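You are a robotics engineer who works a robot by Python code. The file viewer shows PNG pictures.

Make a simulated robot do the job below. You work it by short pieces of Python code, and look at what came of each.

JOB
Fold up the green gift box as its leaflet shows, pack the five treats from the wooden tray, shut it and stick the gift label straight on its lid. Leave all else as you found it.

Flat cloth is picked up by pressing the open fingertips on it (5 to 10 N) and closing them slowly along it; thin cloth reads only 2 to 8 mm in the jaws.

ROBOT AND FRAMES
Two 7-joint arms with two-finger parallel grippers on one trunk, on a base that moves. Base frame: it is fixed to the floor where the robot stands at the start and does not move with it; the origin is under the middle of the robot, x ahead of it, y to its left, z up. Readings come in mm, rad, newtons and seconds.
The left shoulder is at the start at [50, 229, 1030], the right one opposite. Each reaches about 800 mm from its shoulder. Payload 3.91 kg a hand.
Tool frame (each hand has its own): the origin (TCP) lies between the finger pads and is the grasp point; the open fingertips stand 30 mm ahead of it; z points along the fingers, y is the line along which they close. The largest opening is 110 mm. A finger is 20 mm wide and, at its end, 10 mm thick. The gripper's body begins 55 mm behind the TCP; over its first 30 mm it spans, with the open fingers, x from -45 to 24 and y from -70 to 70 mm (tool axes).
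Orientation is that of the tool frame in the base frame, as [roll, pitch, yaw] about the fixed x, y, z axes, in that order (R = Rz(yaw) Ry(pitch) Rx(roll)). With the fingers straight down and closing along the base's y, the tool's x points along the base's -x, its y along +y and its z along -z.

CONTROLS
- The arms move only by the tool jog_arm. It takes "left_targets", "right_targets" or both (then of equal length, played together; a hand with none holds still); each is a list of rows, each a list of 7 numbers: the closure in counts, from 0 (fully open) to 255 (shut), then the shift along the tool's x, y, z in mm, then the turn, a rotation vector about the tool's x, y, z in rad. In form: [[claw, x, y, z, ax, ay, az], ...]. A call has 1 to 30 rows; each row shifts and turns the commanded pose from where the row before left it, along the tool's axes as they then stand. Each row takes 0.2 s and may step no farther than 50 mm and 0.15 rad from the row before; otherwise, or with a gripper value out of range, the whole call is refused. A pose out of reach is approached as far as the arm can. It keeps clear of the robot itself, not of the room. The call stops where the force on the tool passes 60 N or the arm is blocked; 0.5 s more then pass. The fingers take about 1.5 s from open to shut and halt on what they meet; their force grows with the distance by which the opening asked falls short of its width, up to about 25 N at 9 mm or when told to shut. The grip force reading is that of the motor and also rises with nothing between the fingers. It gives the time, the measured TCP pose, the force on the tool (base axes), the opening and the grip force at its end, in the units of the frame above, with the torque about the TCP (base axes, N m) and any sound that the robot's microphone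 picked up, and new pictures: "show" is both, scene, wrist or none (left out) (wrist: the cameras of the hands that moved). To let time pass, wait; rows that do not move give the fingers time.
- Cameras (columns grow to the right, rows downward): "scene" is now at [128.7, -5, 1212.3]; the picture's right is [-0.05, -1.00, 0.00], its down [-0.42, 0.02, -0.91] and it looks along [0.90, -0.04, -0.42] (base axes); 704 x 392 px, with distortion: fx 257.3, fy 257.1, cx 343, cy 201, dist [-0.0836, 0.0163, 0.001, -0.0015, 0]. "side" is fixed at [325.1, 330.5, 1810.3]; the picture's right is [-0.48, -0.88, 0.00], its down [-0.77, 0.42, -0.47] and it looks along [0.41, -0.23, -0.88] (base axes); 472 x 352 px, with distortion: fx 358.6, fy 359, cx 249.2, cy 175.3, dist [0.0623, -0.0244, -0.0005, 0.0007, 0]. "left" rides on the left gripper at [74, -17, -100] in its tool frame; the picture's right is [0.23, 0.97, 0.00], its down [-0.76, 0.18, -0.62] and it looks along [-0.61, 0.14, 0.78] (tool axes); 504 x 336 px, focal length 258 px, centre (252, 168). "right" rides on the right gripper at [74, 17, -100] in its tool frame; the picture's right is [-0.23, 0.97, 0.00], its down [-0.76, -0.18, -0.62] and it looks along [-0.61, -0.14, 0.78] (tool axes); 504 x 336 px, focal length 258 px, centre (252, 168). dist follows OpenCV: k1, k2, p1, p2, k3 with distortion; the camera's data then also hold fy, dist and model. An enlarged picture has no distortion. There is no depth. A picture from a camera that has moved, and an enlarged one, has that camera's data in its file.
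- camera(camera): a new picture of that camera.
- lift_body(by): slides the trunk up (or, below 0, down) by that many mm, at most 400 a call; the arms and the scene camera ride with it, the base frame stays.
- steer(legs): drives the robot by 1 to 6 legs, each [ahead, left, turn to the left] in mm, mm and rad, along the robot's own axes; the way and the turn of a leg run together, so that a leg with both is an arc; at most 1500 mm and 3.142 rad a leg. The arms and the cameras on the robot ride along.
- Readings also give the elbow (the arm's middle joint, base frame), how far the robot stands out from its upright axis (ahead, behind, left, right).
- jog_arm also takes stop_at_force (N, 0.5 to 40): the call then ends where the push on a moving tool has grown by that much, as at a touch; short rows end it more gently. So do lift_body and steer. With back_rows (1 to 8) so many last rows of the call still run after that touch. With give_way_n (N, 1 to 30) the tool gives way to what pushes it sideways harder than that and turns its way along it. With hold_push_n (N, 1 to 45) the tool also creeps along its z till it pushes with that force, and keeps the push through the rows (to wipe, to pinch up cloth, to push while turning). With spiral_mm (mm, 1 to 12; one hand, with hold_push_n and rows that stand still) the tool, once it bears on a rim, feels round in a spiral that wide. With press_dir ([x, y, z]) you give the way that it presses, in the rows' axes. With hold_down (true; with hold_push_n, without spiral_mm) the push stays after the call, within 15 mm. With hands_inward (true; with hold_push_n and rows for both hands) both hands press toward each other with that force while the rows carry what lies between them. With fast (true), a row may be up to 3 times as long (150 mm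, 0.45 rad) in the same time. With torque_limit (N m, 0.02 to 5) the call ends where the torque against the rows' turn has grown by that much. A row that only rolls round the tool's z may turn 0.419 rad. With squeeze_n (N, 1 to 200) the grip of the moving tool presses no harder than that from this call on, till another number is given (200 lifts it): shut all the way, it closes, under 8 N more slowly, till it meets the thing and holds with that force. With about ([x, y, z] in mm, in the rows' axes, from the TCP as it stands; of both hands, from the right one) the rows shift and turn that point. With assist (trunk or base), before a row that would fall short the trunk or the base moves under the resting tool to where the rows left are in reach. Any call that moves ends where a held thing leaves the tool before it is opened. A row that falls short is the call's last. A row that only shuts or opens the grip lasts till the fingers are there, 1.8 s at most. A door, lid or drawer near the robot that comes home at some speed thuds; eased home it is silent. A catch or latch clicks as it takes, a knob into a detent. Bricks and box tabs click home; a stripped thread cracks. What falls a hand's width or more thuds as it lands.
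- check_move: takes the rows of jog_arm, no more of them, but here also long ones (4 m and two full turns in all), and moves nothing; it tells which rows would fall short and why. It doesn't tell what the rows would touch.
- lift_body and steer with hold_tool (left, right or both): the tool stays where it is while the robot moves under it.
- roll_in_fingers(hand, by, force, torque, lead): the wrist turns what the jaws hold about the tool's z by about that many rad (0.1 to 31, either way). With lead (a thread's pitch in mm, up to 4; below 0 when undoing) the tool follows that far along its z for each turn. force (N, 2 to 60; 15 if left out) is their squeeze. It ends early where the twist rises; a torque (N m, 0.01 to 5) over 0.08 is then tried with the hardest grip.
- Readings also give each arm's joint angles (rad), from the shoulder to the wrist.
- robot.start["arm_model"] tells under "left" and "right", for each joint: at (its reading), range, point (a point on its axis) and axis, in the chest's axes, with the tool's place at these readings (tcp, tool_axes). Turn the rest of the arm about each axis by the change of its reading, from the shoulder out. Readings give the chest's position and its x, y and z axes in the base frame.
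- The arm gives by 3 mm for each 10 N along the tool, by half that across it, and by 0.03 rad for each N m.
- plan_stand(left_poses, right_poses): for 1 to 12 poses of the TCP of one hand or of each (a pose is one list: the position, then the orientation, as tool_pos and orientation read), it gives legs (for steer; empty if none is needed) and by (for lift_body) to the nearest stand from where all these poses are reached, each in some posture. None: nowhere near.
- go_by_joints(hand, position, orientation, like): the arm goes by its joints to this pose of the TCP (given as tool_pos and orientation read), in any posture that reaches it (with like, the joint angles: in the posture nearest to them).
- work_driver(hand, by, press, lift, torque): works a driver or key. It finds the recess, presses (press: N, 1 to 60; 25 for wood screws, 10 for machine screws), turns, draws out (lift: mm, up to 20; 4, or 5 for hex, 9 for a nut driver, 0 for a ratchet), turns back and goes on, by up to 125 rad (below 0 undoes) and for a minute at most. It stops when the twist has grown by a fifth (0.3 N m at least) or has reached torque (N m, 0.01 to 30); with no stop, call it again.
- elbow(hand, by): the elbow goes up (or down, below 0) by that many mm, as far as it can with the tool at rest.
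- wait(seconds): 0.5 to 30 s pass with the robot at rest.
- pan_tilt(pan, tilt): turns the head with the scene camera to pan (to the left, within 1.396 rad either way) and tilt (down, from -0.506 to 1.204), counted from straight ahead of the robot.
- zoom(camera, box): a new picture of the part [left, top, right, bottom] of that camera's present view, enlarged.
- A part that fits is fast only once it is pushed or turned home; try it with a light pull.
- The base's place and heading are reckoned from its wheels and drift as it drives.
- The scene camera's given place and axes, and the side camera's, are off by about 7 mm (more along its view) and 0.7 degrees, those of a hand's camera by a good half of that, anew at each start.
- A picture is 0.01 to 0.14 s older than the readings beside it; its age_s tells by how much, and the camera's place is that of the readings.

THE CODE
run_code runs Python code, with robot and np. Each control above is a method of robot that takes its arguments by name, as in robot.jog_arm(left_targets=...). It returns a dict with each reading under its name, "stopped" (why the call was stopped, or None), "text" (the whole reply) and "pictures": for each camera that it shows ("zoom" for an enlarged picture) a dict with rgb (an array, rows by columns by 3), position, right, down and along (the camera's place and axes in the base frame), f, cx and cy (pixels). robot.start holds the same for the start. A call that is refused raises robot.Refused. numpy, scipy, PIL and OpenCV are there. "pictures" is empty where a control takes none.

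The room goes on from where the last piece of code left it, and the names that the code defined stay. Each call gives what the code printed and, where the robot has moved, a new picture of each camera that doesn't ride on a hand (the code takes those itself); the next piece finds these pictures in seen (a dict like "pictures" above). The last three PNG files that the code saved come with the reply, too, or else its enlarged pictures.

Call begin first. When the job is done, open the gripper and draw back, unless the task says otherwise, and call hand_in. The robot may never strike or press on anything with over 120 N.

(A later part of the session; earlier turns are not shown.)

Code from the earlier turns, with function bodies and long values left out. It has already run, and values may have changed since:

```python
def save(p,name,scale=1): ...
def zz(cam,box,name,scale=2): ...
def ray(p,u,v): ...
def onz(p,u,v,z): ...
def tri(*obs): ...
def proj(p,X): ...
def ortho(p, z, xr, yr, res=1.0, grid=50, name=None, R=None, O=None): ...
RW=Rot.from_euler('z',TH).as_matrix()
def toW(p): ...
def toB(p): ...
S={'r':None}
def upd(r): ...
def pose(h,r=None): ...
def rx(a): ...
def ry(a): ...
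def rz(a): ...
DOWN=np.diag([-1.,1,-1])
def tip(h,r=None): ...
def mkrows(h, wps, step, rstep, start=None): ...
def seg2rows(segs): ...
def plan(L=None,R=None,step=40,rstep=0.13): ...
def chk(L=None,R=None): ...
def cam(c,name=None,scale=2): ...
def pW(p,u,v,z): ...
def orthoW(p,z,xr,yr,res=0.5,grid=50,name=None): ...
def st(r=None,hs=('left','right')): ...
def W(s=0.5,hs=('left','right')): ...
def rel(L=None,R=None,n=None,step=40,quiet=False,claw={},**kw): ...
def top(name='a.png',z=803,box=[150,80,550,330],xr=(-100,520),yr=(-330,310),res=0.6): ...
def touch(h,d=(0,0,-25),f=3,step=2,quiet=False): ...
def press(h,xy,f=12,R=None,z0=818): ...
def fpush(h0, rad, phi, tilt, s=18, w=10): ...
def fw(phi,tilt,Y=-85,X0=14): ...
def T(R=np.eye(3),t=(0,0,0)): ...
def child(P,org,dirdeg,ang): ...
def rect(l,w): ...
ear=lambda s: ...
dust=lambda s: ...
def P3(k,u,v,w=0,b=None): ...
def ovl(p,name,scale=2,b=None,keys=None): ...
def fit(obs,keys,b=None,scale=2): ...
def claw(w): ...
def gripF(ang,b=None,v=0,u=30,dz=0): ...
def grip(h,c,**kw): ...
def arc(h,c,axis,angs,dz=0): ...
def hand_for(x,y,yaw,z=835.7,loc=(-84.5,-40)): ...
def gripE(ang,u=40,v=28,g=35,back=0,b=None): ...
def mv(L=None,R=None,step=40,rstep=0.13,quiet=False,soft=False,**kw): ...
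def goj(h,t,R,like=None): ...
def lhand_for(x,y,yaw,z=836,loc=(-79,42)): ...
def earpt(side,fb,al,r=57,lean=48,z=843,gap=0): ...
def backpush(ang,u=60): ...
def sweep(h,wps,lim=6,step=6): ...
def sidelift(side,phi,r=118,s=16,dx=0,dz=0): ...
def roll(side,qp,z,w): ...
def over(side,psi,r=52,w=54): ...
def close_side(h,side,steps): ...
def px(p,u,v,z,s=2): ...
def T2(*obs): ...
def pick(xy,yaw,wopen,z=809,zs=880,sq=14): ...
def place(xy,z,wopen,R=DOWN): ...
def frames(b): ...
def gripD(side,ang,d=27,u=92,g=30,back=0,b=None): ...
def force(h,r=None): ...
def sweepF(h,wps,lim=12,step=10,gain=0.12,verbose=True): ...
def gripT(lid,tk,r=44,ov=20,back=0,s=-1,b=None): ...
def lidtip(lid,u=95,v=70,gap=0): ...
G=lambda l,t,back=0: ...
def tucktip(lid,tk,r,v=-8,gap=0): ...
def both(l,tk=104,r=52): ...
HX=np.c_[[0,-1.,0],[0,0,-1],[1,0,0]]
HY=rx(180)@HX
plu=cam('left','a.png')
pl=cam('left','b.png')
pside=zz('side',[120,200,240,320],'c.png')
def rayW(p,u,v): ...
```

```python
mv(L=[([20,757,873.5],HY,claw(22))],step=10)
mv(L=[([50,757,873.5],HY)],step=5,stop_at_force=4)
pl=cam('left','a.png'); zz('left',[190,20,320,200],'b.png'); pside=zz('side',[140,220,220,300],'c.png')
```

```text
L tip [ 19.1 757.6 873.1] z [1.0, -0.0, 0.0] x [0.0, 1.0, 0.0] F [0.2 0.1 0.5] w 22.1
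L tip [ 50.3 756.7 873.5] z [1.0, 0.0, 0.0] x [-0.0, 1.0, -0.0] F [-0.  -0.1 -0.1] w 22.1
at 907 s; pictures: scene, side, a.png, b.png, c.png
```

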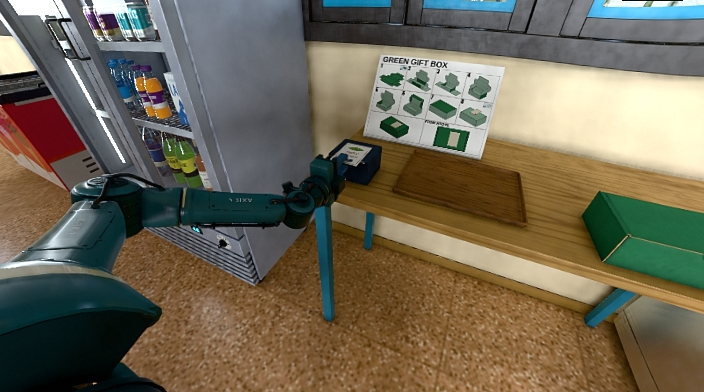

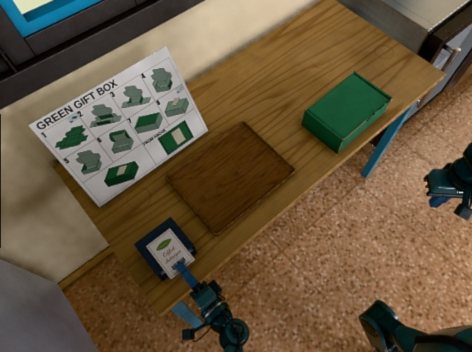

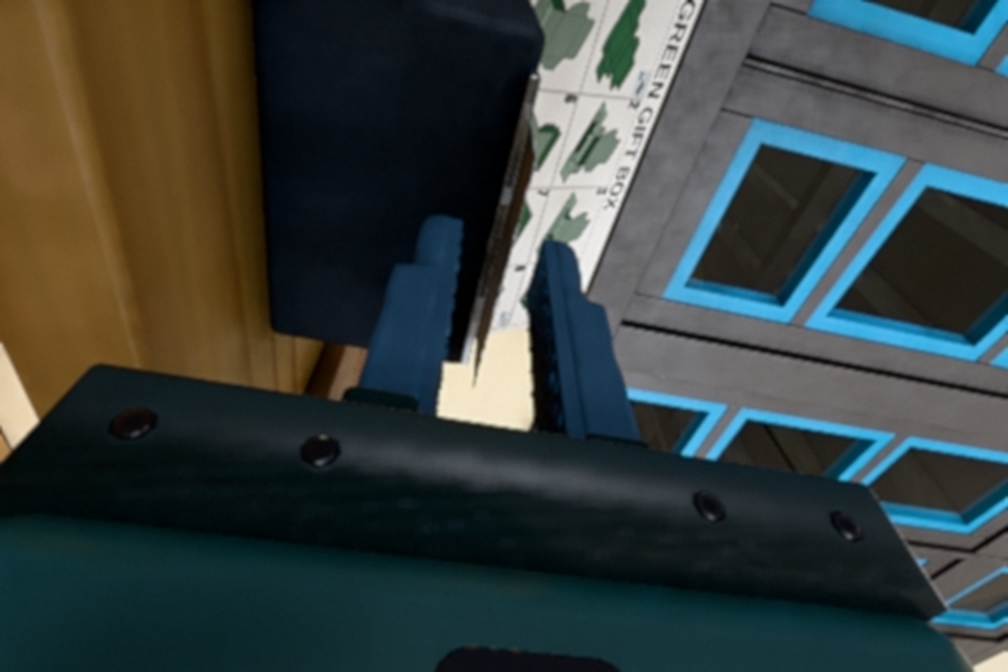

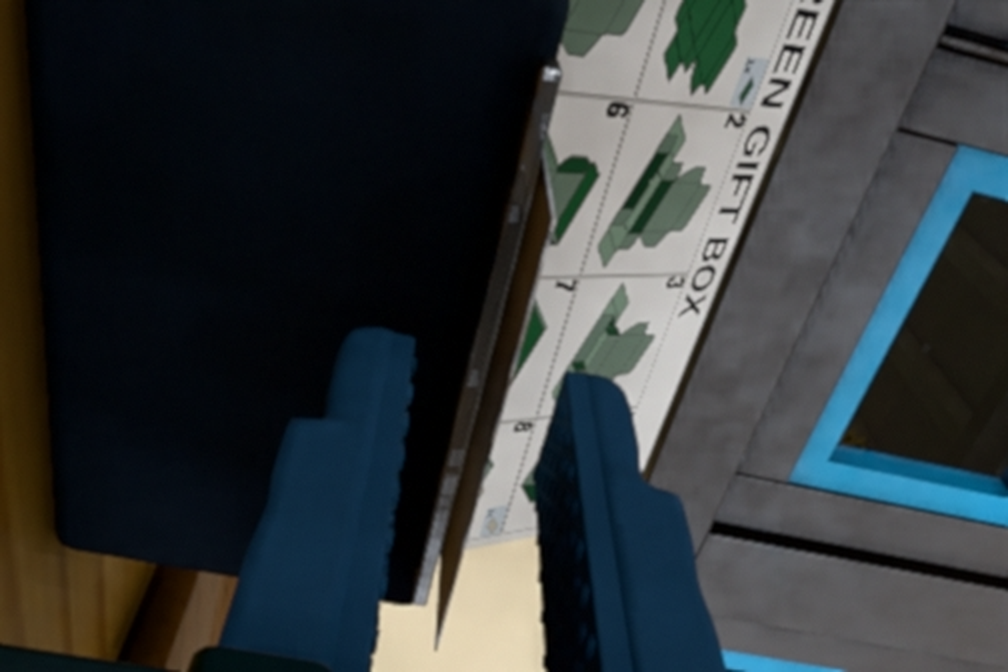

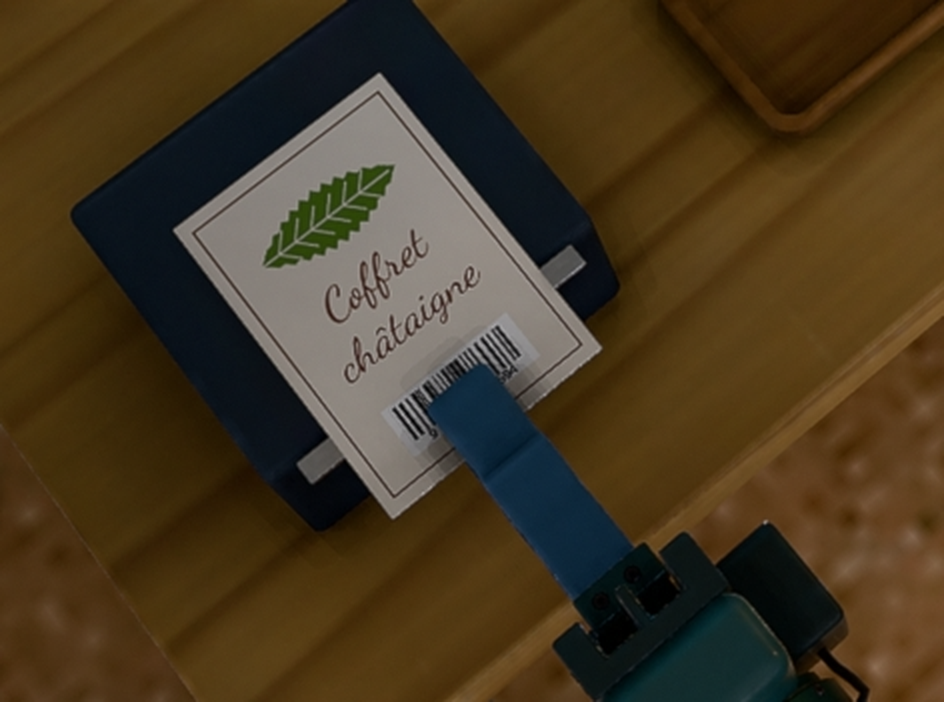

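```python
p0,R0=pose('left')
def toolpx(p,q): return (proj(p,toB(p0+R0@np.array(q,float)))[0]+0.5)*2-0.5
print(toolpx(pl,(10,0,30)),toolpx(pl,(10,0,-15)),toolpx(pl,(10,11,30)),toolpx(pl,(10,-11,30)),toolpx(pl,(-10,11,30)))
for q in [(535,160),(474,385)]:
    o,d=rayW(pl,*q); o=R0.T@(o-p0); d=R0.T@d
    print([o+d*(zt-o[2])/d[2] for zt in (10,15,20)])
print('label side',[px(pside,*q,875.5) for q in [(393,518),(602,348),(173,230),(378,72)]])
print('finger',[px(pside,*q,892) for q in [(427,405),(484,361)]],[px(pside,*q,898) for q in [(573,600),(636,549)]])
print('bar',px(pside,311,484,874),px(pside,586,262,874))
```

```text
[508.2 227. ] [509.8 326.1] [546.5 235.2] [469.  218.6] [528.  293.4]
[array([36.3, -0.6, 10. ]), array([34.6,  0.2, 15. ]), array([33. ,  0.9, 20. ])]
[array([-32.3,  -0.4,  10. ]), array([-37. ,   0.3,  15. ]), array([-41.8,   1.1,  20. ])]
label side [array([ 33.7, 798.8, 875.5]), array([ 33.6, 723.2, 875.5]), array([147.5, 799.1, 875.5]), array([148. , 723.4, 875.5])]
finger [array([ 48.6, 772.4, 892. ]), array([ 48.2, 752.4, 892. ])] [array([-24.5, 773.5, 898. ]), array([-25. , 751.8, 898. ])]
bar [ 57.9 811.1 874. ] [ 58. 711. 874.]
at 907 s; pictures: none, as the robot has not moved
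```

```python
mv(L=[([54.5,755.8,874.6],HY)],step=3)
grip('left',claw(8)); grip('left',255); W(0.5,('left',))
print(S['r']['left_torque'],S['r']['left_grasp_force'])
pside=zz('side',[140,220,220,300],'a.png')
for i in range(3):
    rel(L=[0,0,2],n=1); print(S['r']['left_torque'])
pl=cam('left','b.png'); pz=zz('scene',[315,125,395,195],'c.png')
```

```text
L tip [ 54.3 756.1 875. ] z [1.0, 0.0, -0.0] x [-0.0, 1.0, -0.01] F [-0.7  0.4 -0.3] w 22.1
L tip [ 54.3 756.1 875.3] z [1.0, 0.0, -0.0] x [-0.0, 1.0, -0.0] F [ 0.7 -0.8  0.4] w 0.0
[0.05, -0.01, -0.01] 23.3
L tip [ 55.5 755.8 878.3] z [1.0, 0.0, -0.0] x [-0.0, 1.0, -0.01] F [ 0.2 -0.8 -1.1] w 0.0
[0.0, -0.04, -0.03]
L tip [ 53.  755.6 879.7] z [1.0, 0.0, -0.0] x [-0.0, 1.0, -0.01] F [ 0.4  0.1 -0.4] w 0.0
[-0.01, -0.03, -0.03]
L tip [ 54.9 755.5 879.7] z [1.0, -0.0, -0.0] x [0.0, 1.0, -0.01] F [ 0.5 -0.  -0.1] w 0.0
[0.01, 0.02, -0.01]
at 911 s; pictures: scene, side, a.png, b.png, c.png
```

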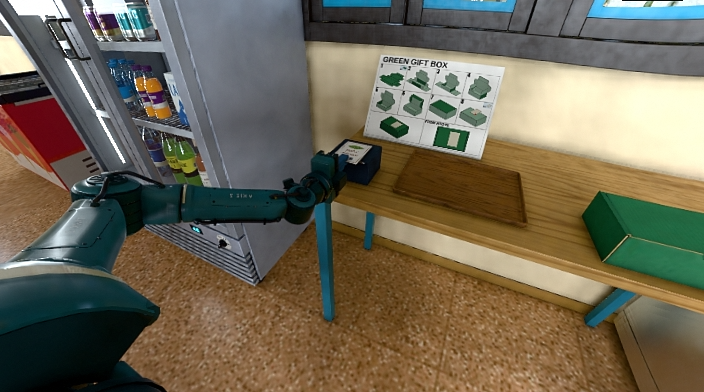

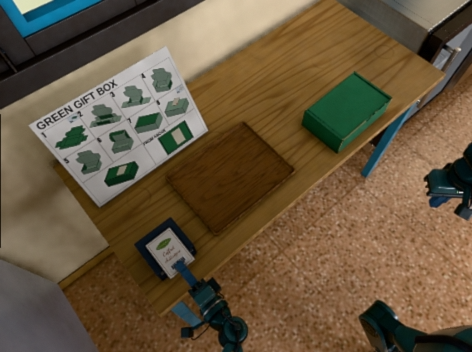

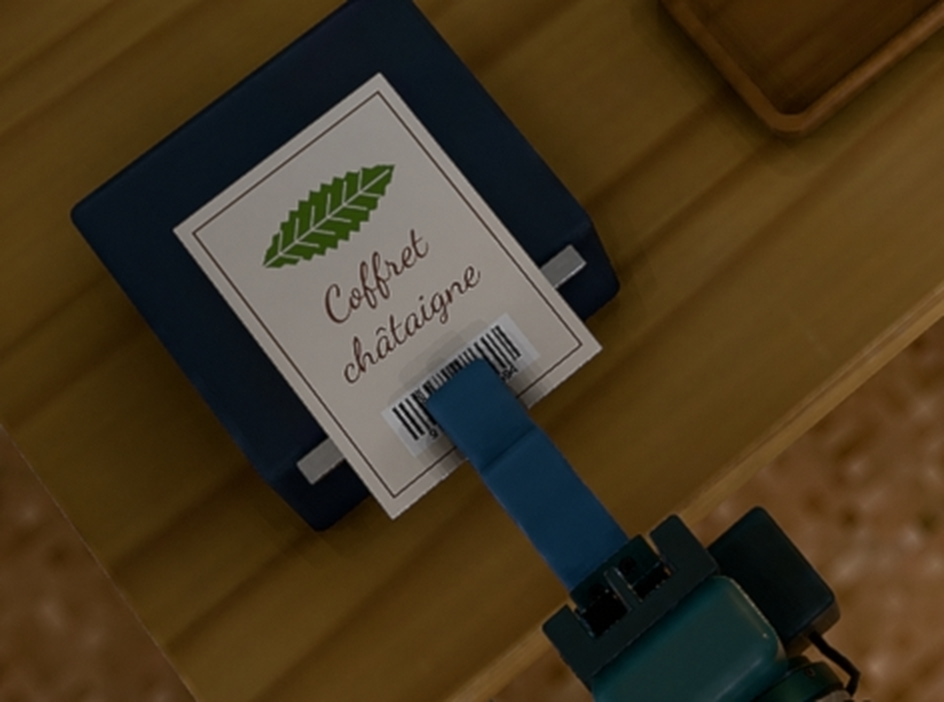

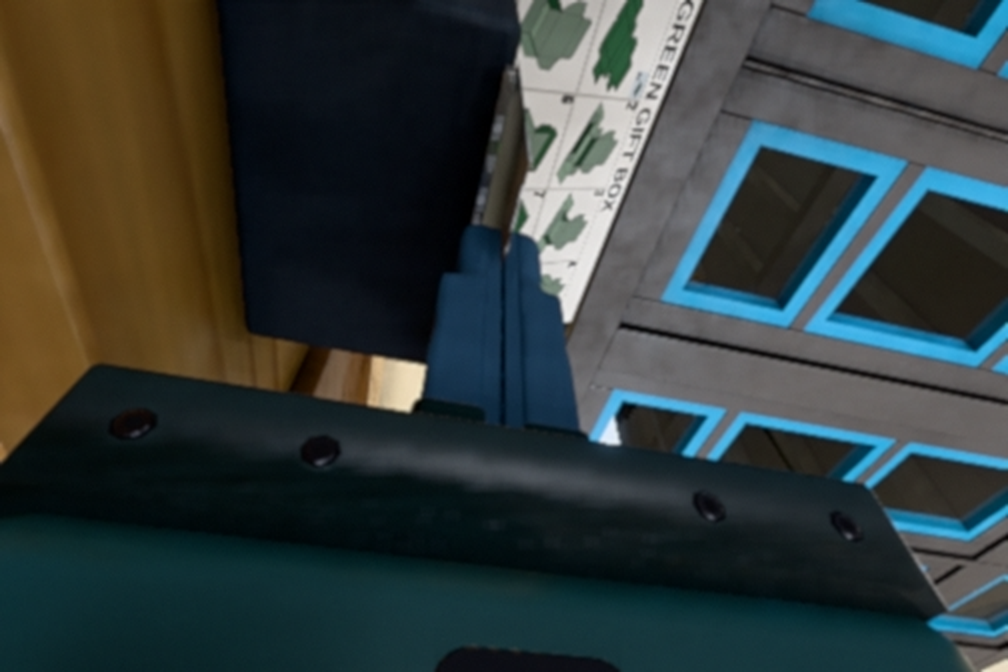

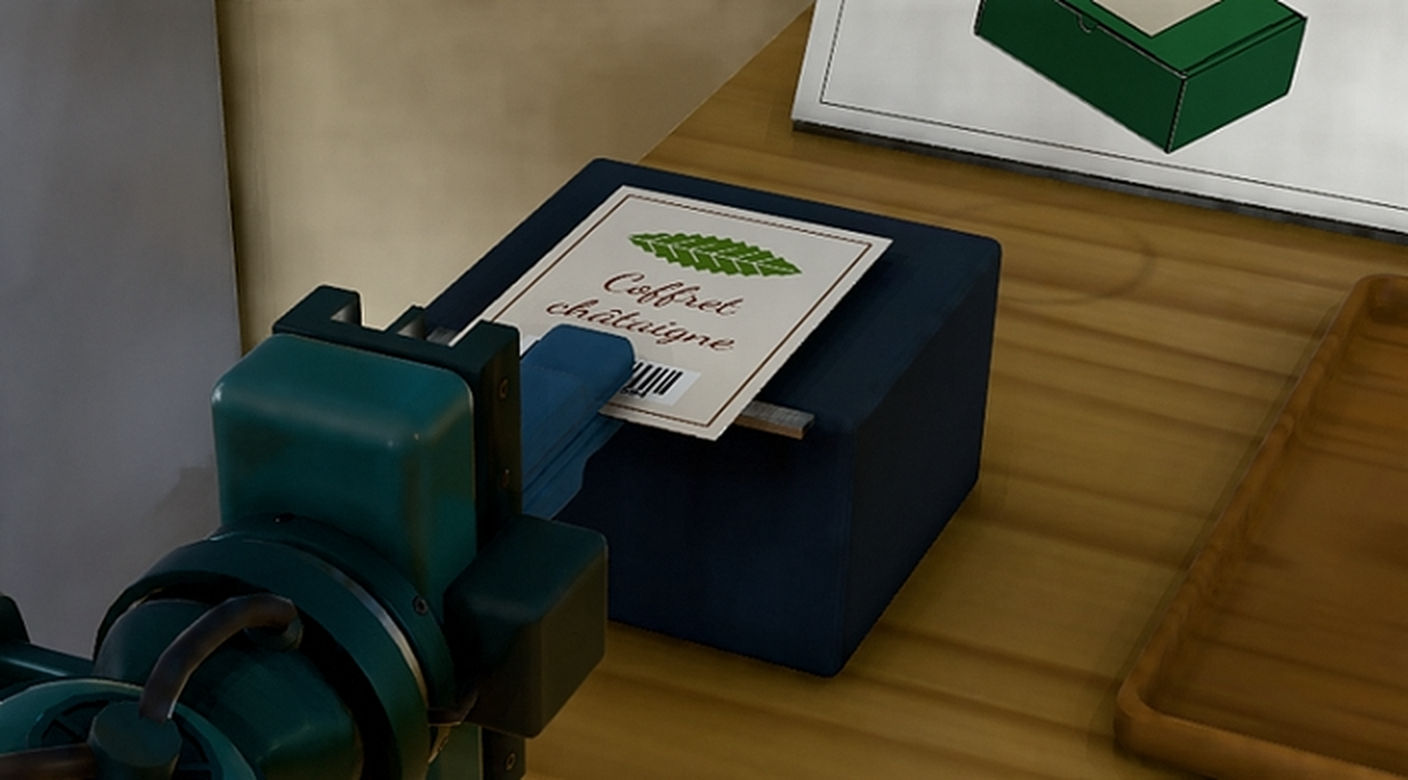

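```python
mv(L=[([54,756,900],HY),([40,756,950],HY)],step=12)
pl=cam('left','a.png'); pz=zz('scene',[310,95,400,185],'b.png'); pside=zz('side',[130,215,230,315],'c.png')
print(S['r']['text'][:0], S['r']['left_grasp_force'])
```

```text
L tip [ 40.3 755.7 951.2] z [1.0, 0.0, -0.0] x [-0.0, 1.0, 0.0] F [ 0.2 -0.6  0.7] w 0.0
 23.8
at 913 s; pictures: scene, side, a.png, b.png, c.png
```

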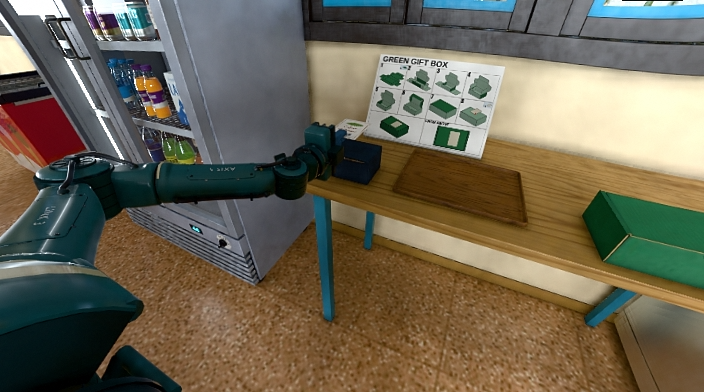

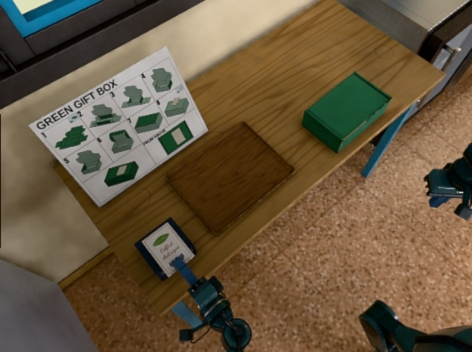

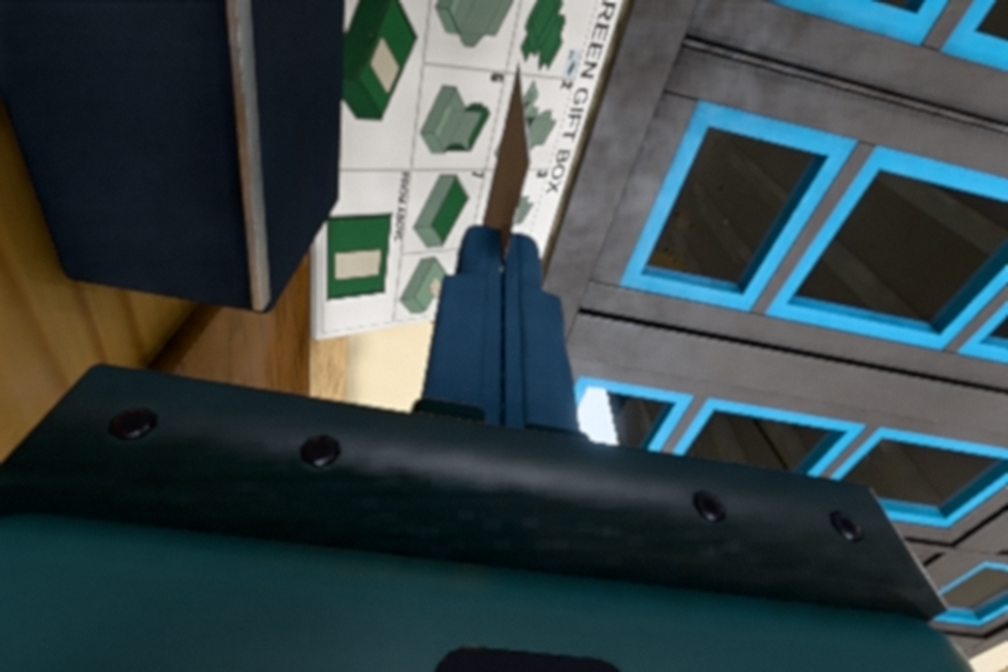

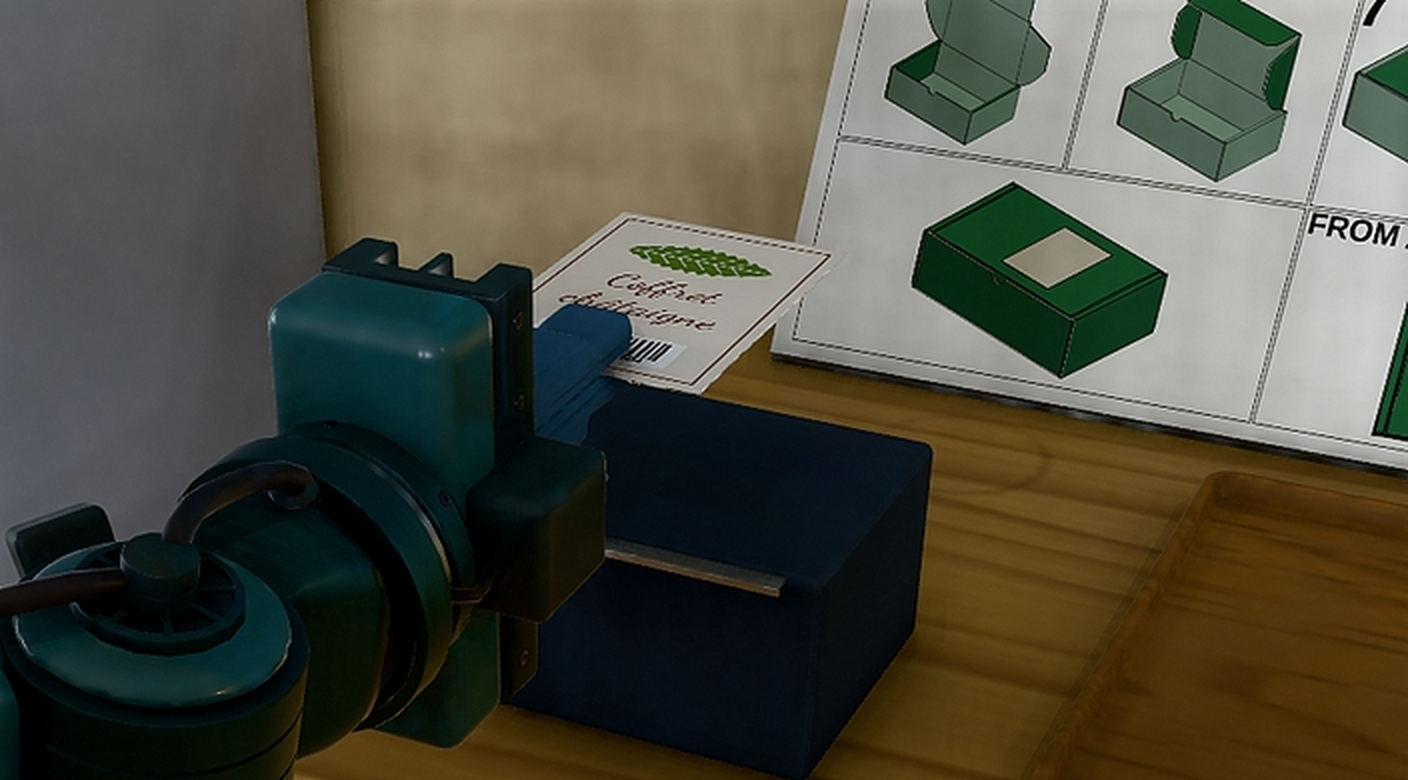

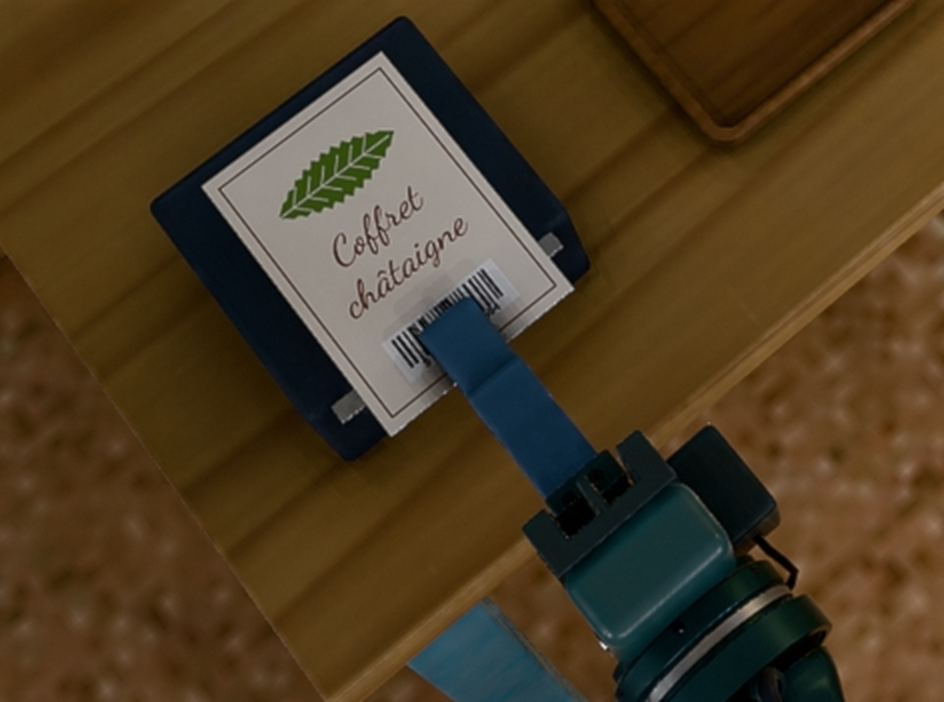

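```python
print([px(pside,*q,951.2) for q in [(391,436),(575,287),(202,186),(380,50)]],[px(pside,*q,959) for q in [(417,335),(468,296)]])
mv(L=[([-10,720,990],HY)],step=20)
r=upd(robot.steer(legs=[[0,-500,0],[55,0,0]])); st()
print(toW(S['r']['chest position']),S['r']['robot x, y, heading'])
r=upd(robot.pan_tilt(pan=0.1,tilt=0.6)); ps=r['pictures']['scene']; save(ps,'a.png',2)
```

```text
[array([ 18.8, 798.8, 951.2]), array([ 18.7, 722.3, 951.2]), array([132.7, 798.7, 951.2]), array([133.3, 722.9, 951.2])] [array([ 38.1, 772.7, 959. ]), array([ 37.6, 751.9, 959. ])]
L tip [-11.2 719.  990. ] z [1.0, 0.0, 0.0] x [-0.0, 1.0, -0.0] F [0.1 0.1 0.1] w 0.0
L tip [ 39.4 217.9 990.1] z [1.0, 0.0, 0.0] x [-0.0, 1.0, -0.0] F [-0.2  0.  -0.4] w 0.0
R tip [-222.2 -299.2  999.3] z [0.0, -0.0, -1.0] x [-0.71, 0.71, -0.0] F [0.2 0.6 1.1] w 0.2
[-550.5  -41.4 1028.4] [203.8, -533.9, 0.22]
at 921 s; pictures: scene, side, a.png
```

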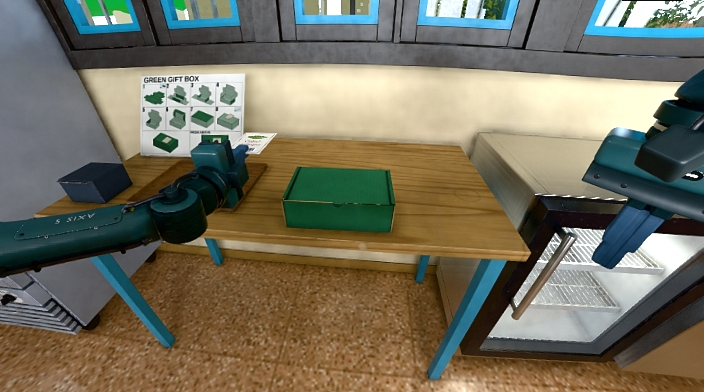

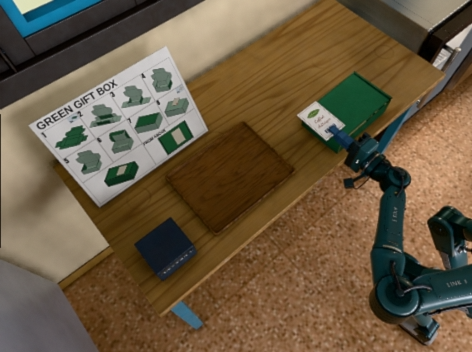

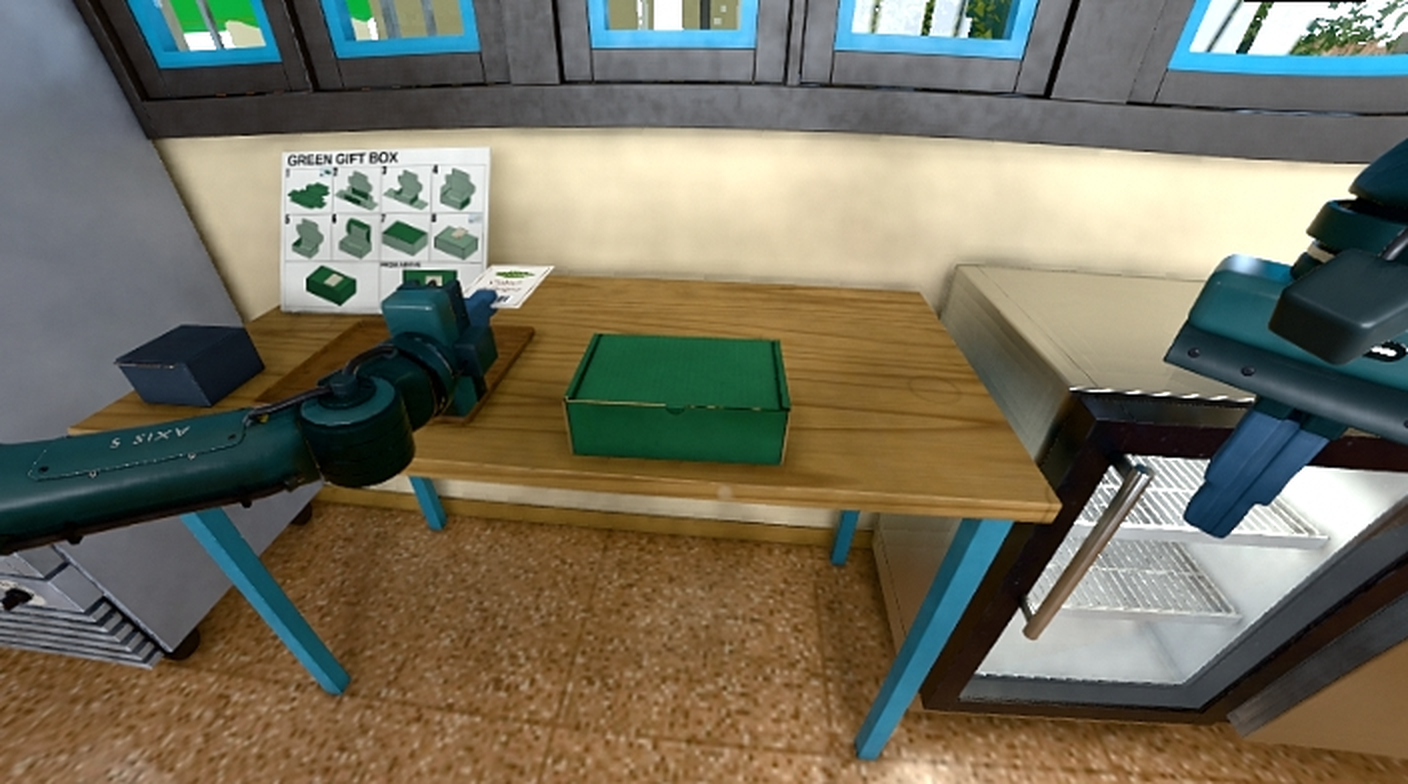

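```python
pz=zz('scene',[270,155,410,240],'a.png'); pside=zz('side',[290,60,400,160],'b.png')
def labpose(xc,yc,yaw,alpha=10,h=0):
    # far edge of the label at box-frame (+57.3,-20), h above the lid
    Q=rz(yaw); far=np.array([xc,yc,0])+Q@np.array([57.3,-20.3,0]); far[2]=880.7+h
    R=Q@ry(alpha)@HY
    return far-R[:,2]*95+R[:,0]*1.5, R
RP=rz(35)@ry(-40)@DOWN
t,R=labpose(107,29,0.8); print(t,R.round(2))
chk(L=[labpose(107,29,0.8,h=70),labpose(107,29,0.8),(t-R[:,2]*60,R)])
chk(R=[([0,-200,1000],RP),([150,8,930],RP),([150,8,888],RP)])
```

```text
[ 71.    9.7 897.2] [[-0.   0.2  1. ]
 [ 1.   0.   0. ]
 [-0.   1.  -0.2]]
every row is in reach
every row is in reach
at 921 s; pictures: scene, side, a.png, b.png
```

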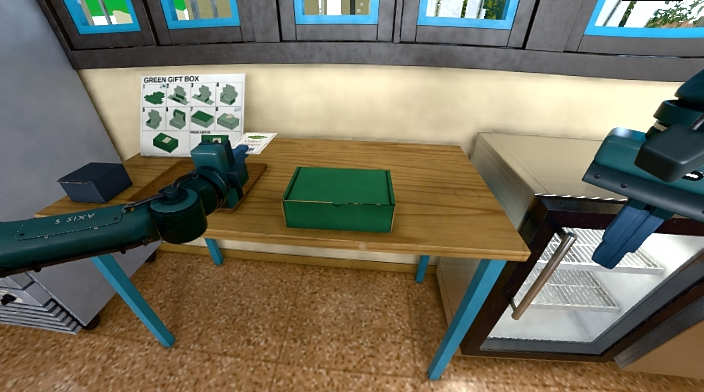

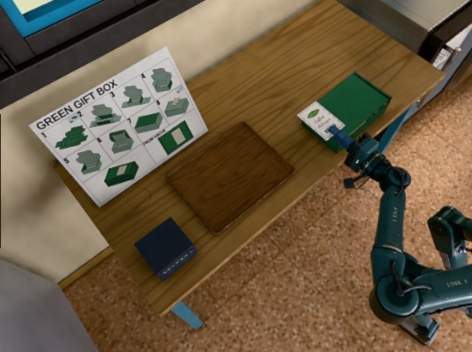

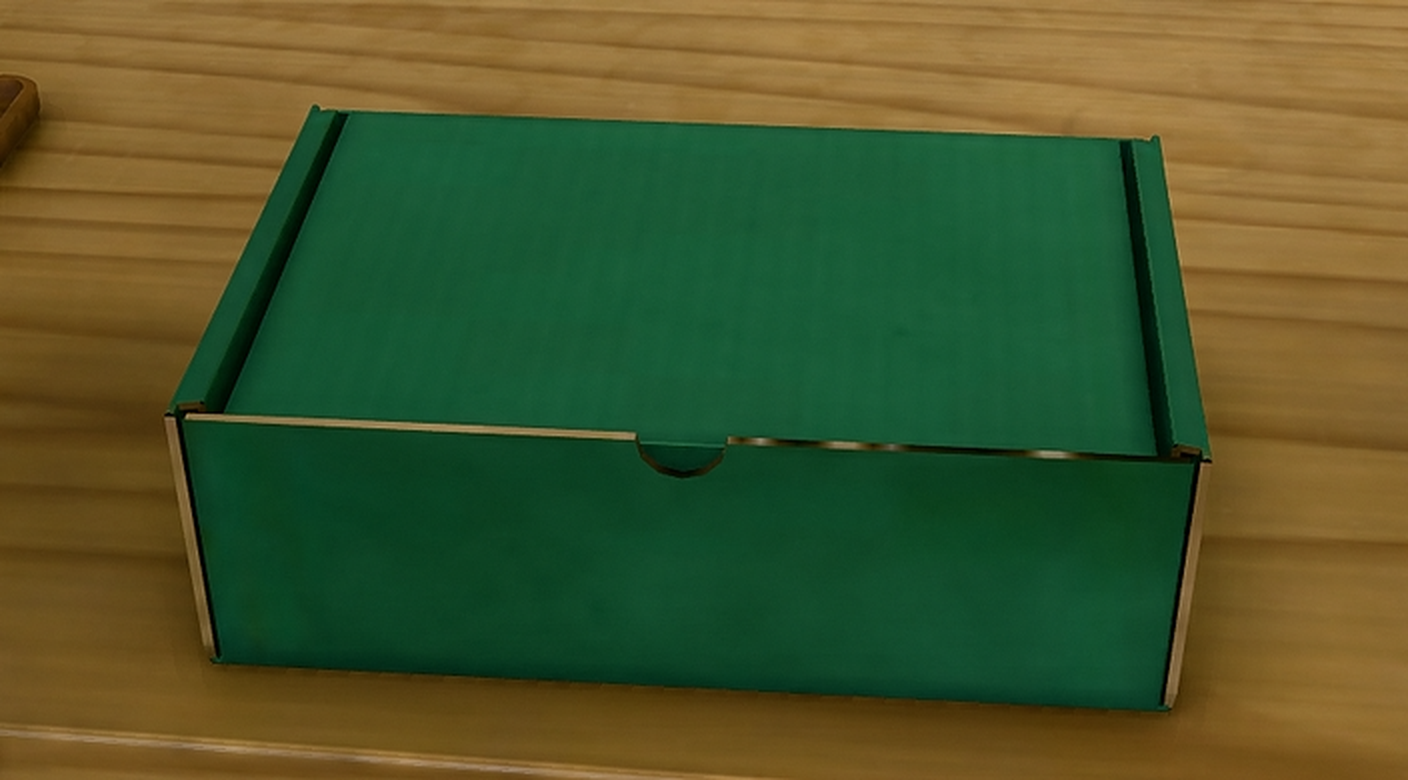

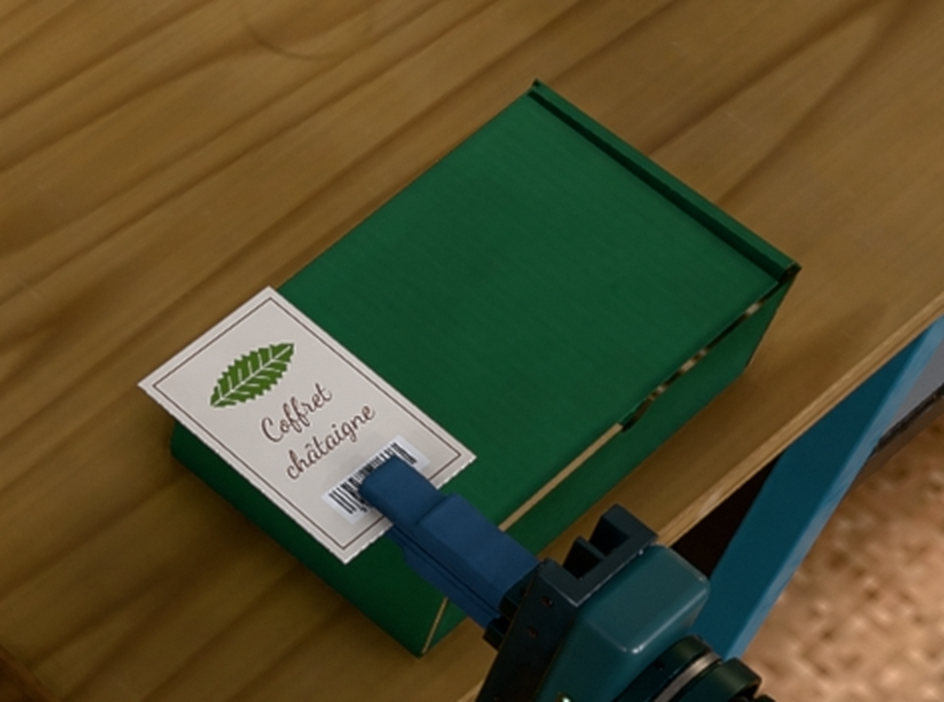

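```python
C=np.array([px(pz,*q,z) for q,z in [((166,415),881),((1211,461),881),((314,109),883),((1158,138),883)]]); print(C,C.mean(0))
print('yaw front',np.degrees(np.arctan2(C[1,0]-C[0,0],C[0,1]-C[1,1])),'back',np.degrees(np.arctan2(C[3,0]-C[2,0],C[2,1]-C[3,1])),'sides',np.degrees(np.arctan2(C[2,1]-C[0,1],C[2,0]-C[0,0])),np.degrees(np.arctan2(C[3,1]-C[1,1],C[3,0]-C[1,0])))
print('side cam',px(pside,536,80,883),px(pside,801,268,881),'label',[px(pside,*q,990) for q in [(344,563),(476,457),(138,385),(270,286)]])
xc,yc=C.mean(0)[:2]; yw=0.8
mv(L=[labpose(xc,yc,yw,h=80),labpose(xc,yc,yw,h=22)],step=20)
pz=zz('scene',[270,140,410,240],'a.png'); pside=zz('side',[290,60,400,160],'b.png'); pl=cam('left','c.png')
```

```text
[[ 21.7 150.9 881. ]
 [ 27.9 -96.9 881. ]
 [180.  154.7 883. ]
 [186.8 -92.  883. ]] [104.1  29.2 882. ]
yaw front 1.4395047107766588 back 1.5669948403512484 sides 1.3626282654826687 1.764302387442136
side cam [192.3 -80.6 883. ] [ 33.5 -86.4 881. ] label [array([ 24.9, 264.1, 990. ]), array([ 24.9, 188.1, 990. ]), array([138.1, 263.9, 990. ]), array([138.5, 187.3, 990. ])]
L tip [ 68.2   9.1 919.4] z [0.98, 0.01, -0.17] x [-0.01, 1.0, -0.0] F [-0.8  0.8  0.1] w 0.0
at 925 s; pictures: scene, side, a.png, b.png, c.png
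```

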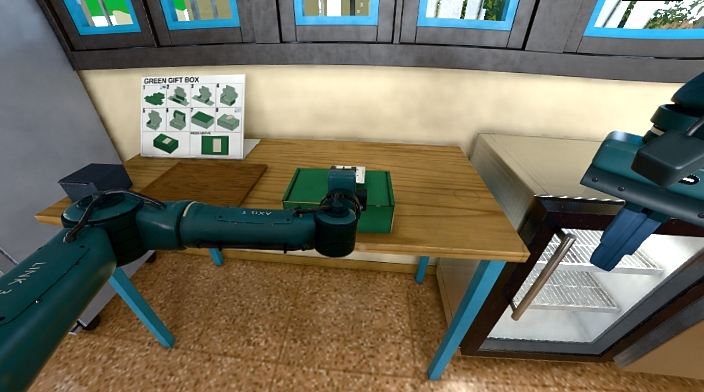

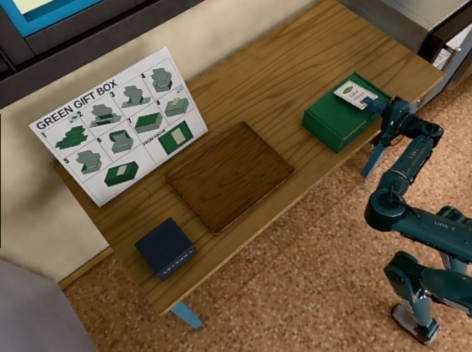

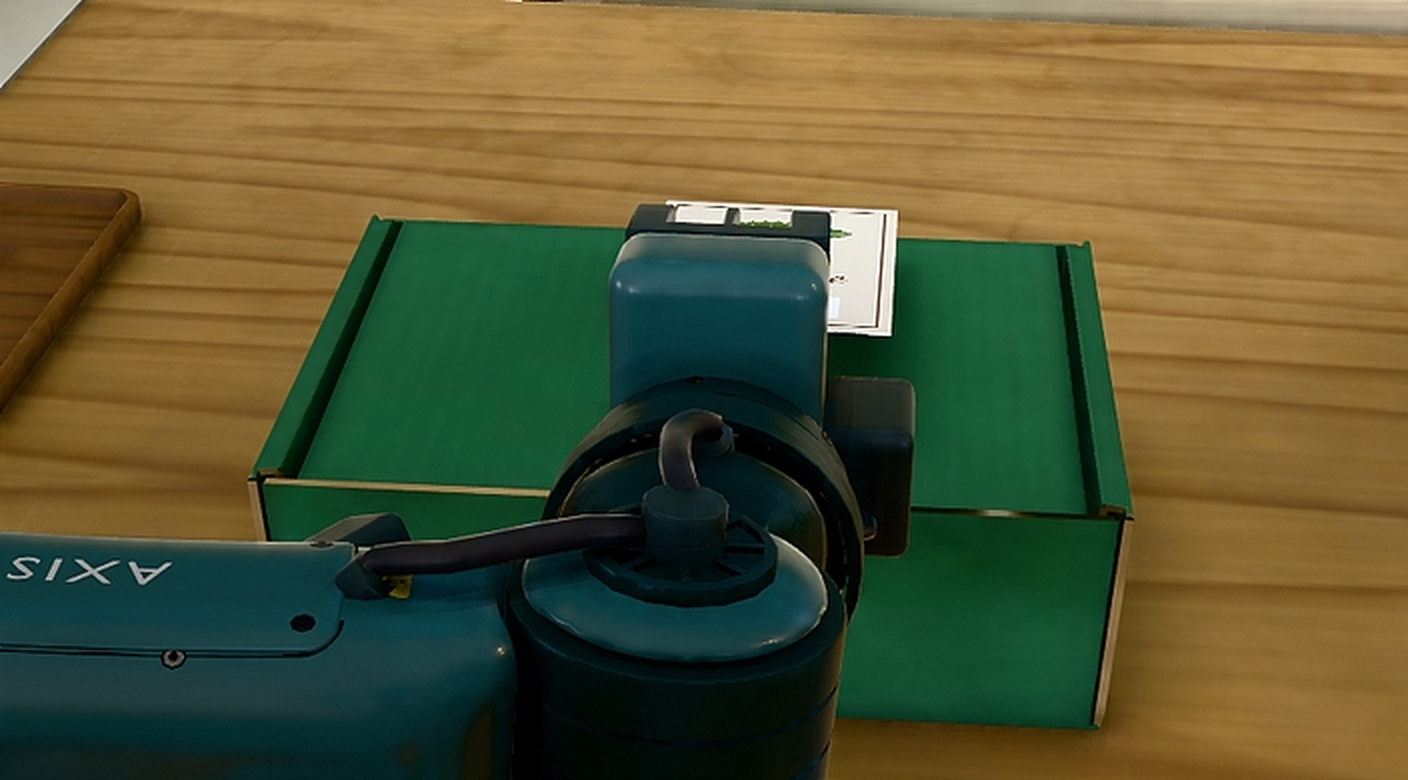

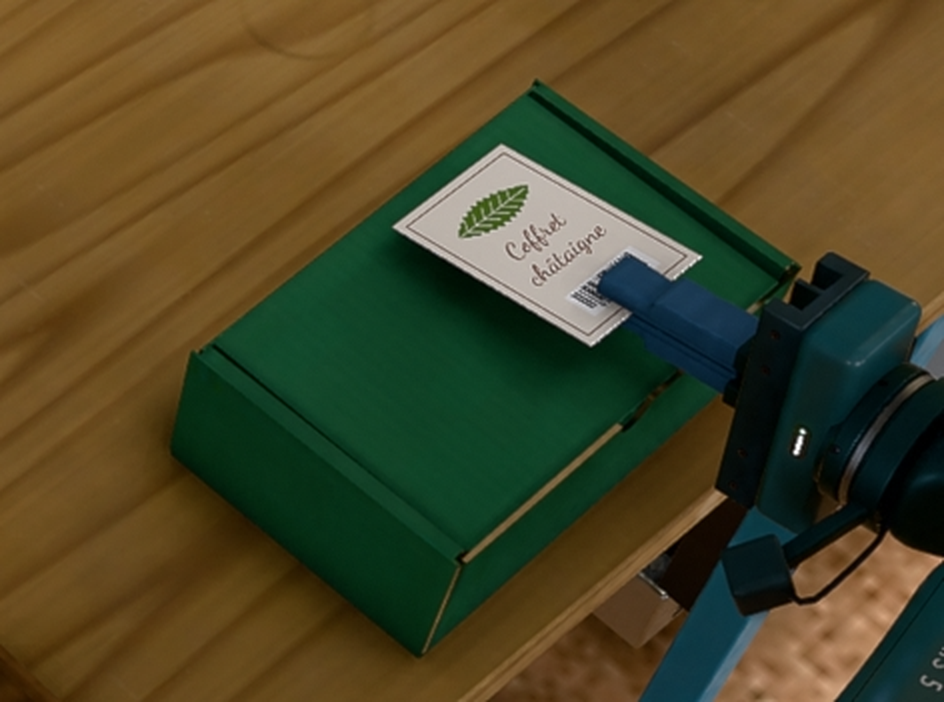

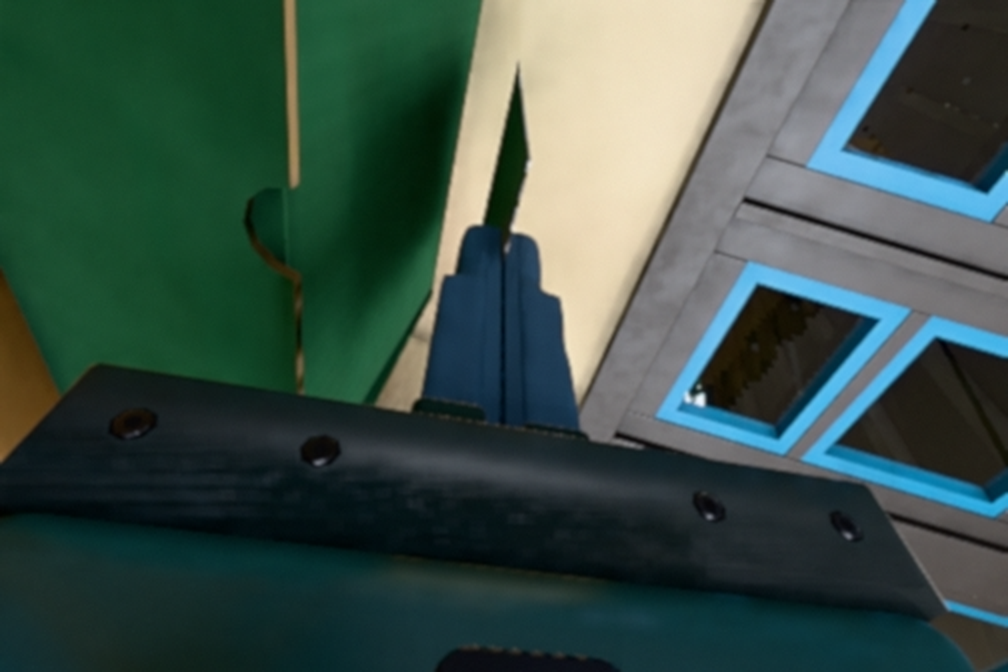

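```python
def boxrel(Cb,Lp):
    c=Cb.mean(0); ey=(Cb[0]-Cb[1]+Cb[2]-Cb[3])[:2]; ex=(Cb[2]-Cb[0]+Cb[3]-Cb[1])[:2]
    a=(np.arctan2(-ey[0],ey[1])*0.7+np.arctan2(ex[1],ex[0])*0.3); Q=rz(np.degrees(a))
    Lr=(Lp-c)@Q
    ly=(Lr[0]-Lr[1]+Lr[2]-Lr[3]); lx=(Lr[2]-Lr[0]+Lr[3]-Lr[1])
    print('box c',c,'yaw',round(np.degrees(a),2),'label rel',Lr.round(1).tolist(),'far mid',Lr[2:].mean(0),'centre',Lr.mean(0),'skew long',round(np.degrees(np.arctan2(lx[1],lx[0])),2),'short',round(np.degrees(np.arctan2(-ly[0],ly[1])),2))
zf=tip('left')[2]-95*np.sin(np.radians(10)); zn=tip('left')[2]+19.5*np.sin(np.radians(10))
Cb=np.array([px(pside,*q,z) for q,z in [((458,561),881),((801,268),881),((192,354),883),((537,80),883)]])
Lp=np.array([px(pside,*q,z) for q,z in [((591,347),zn),((703,256),zn),((392,227),zf),((502,144),zf)]])
boxrel(Cb,Lp)
print(T2((pz,899,210),(pside,502,144)),T2((pz,667,201),(pside,392,227)),T2((pz,892,336),(pside,703,256)),T2((pz,1089,243),(pside,537,80)),T2((pz,374,217),(pside,192,354)),T2((pz,1133,519),(pside,801,268)),T2((pz,249,480),(pside,458,561)))
mv(R=[([0,-220,1020],rz(0)@ry(-25)@DOWN,255),([120,-70,1000],RP)])
print(S['r']['right_joint angles'])
pr=cam('right','a.png')
```

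```text
box c [109.7  38.9 882. ] yaw 1.74 label rel [[-55.6, 20.0, 40.8], [-57.3, -57.1, 40.8], [57.2, 16.3, 20.9], [55.1, -60.0, 20.9]] far mid [ 56.2 -21.8  20.9] centre [ -0.1 -20.2  30.8] skew long -1.69 short -1.42
(array([170.1, -25.9, 898.7]), [2.2, 2.2]) (array([169.7,  51.4, 898.6]), [1.9, 1.9]) (array([ 57.1, -27.1, 916.8]), [1.4, 1.4]) (array([197.4, -91.6, 875.3]), [2.7, 2.7]) (array([189.4, 159.1, 876.8]), [2.4, 2.4]) (array([ 37.4, -97.1, 872.4]), [2.1, 2.1]) (array([ 30.2, 153.9, 875.3]), [0.4, 0.4])
R tip [117.9 -70.6 999.5] z [0.53, 0.37, -0.77] x [-0.63, -0.44, -0.64] F [0.2 0.2 1.4] w 0.2
[1.758, 0.337, -1.419, 1.147, -1.651, 1.155, -2.904]
at 928 s; pictures: scene, side, a.png
```

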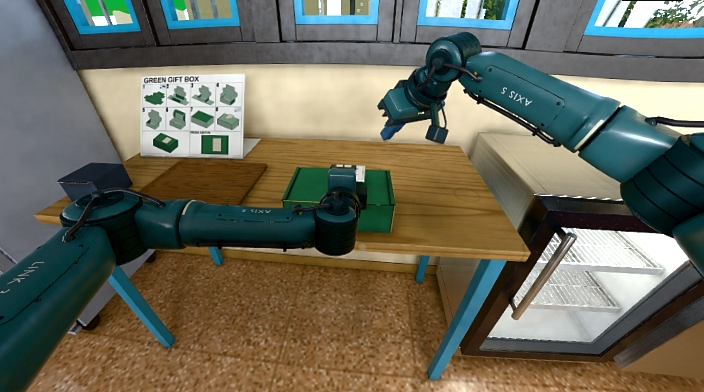

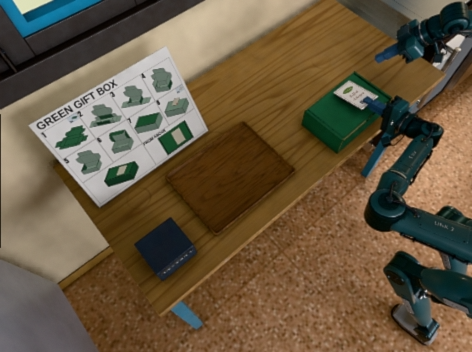

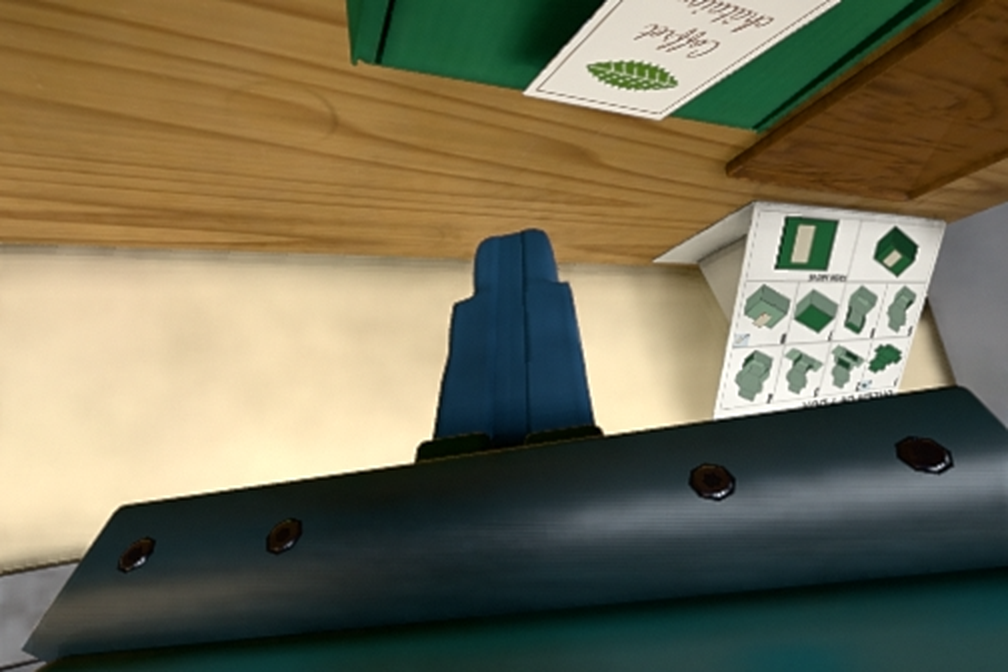

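```python
RQ=RP@rz(180)
yw=2.0
mv(R=[([118,-70,1000],RP@rz(60)),([115,-55,1000],RP@rz(120)),([115,-20,985],RQ)])
mv(L=[labpose(xc+0.5,yc+0.5,yw,h=16)],step=10)
print(S['r']['right_joint angles'])
pr=cam('right','a.png'); pside=zz('side',[290,60,400,160],'b.png')
```

```text
R tip [116.4 -19.2 985.9] z [0.53, 0.37, -0.77] x [0.63, 0.44, 0.64] F [ 0.2 -0.   0.5] w 0.2
L tip [ 68.4   9.5 912. ] z [0.99, 0.03, -0.16] x [-0.03, 1.0, 0.0] F [ 0.2  0.2 -0.3] w 0.0
[1.714, 0.206, -1.37, 1.084, -1.754, 1.171, 0.304]
at 934 s; pictures: scene, side, a.png, b.png
```

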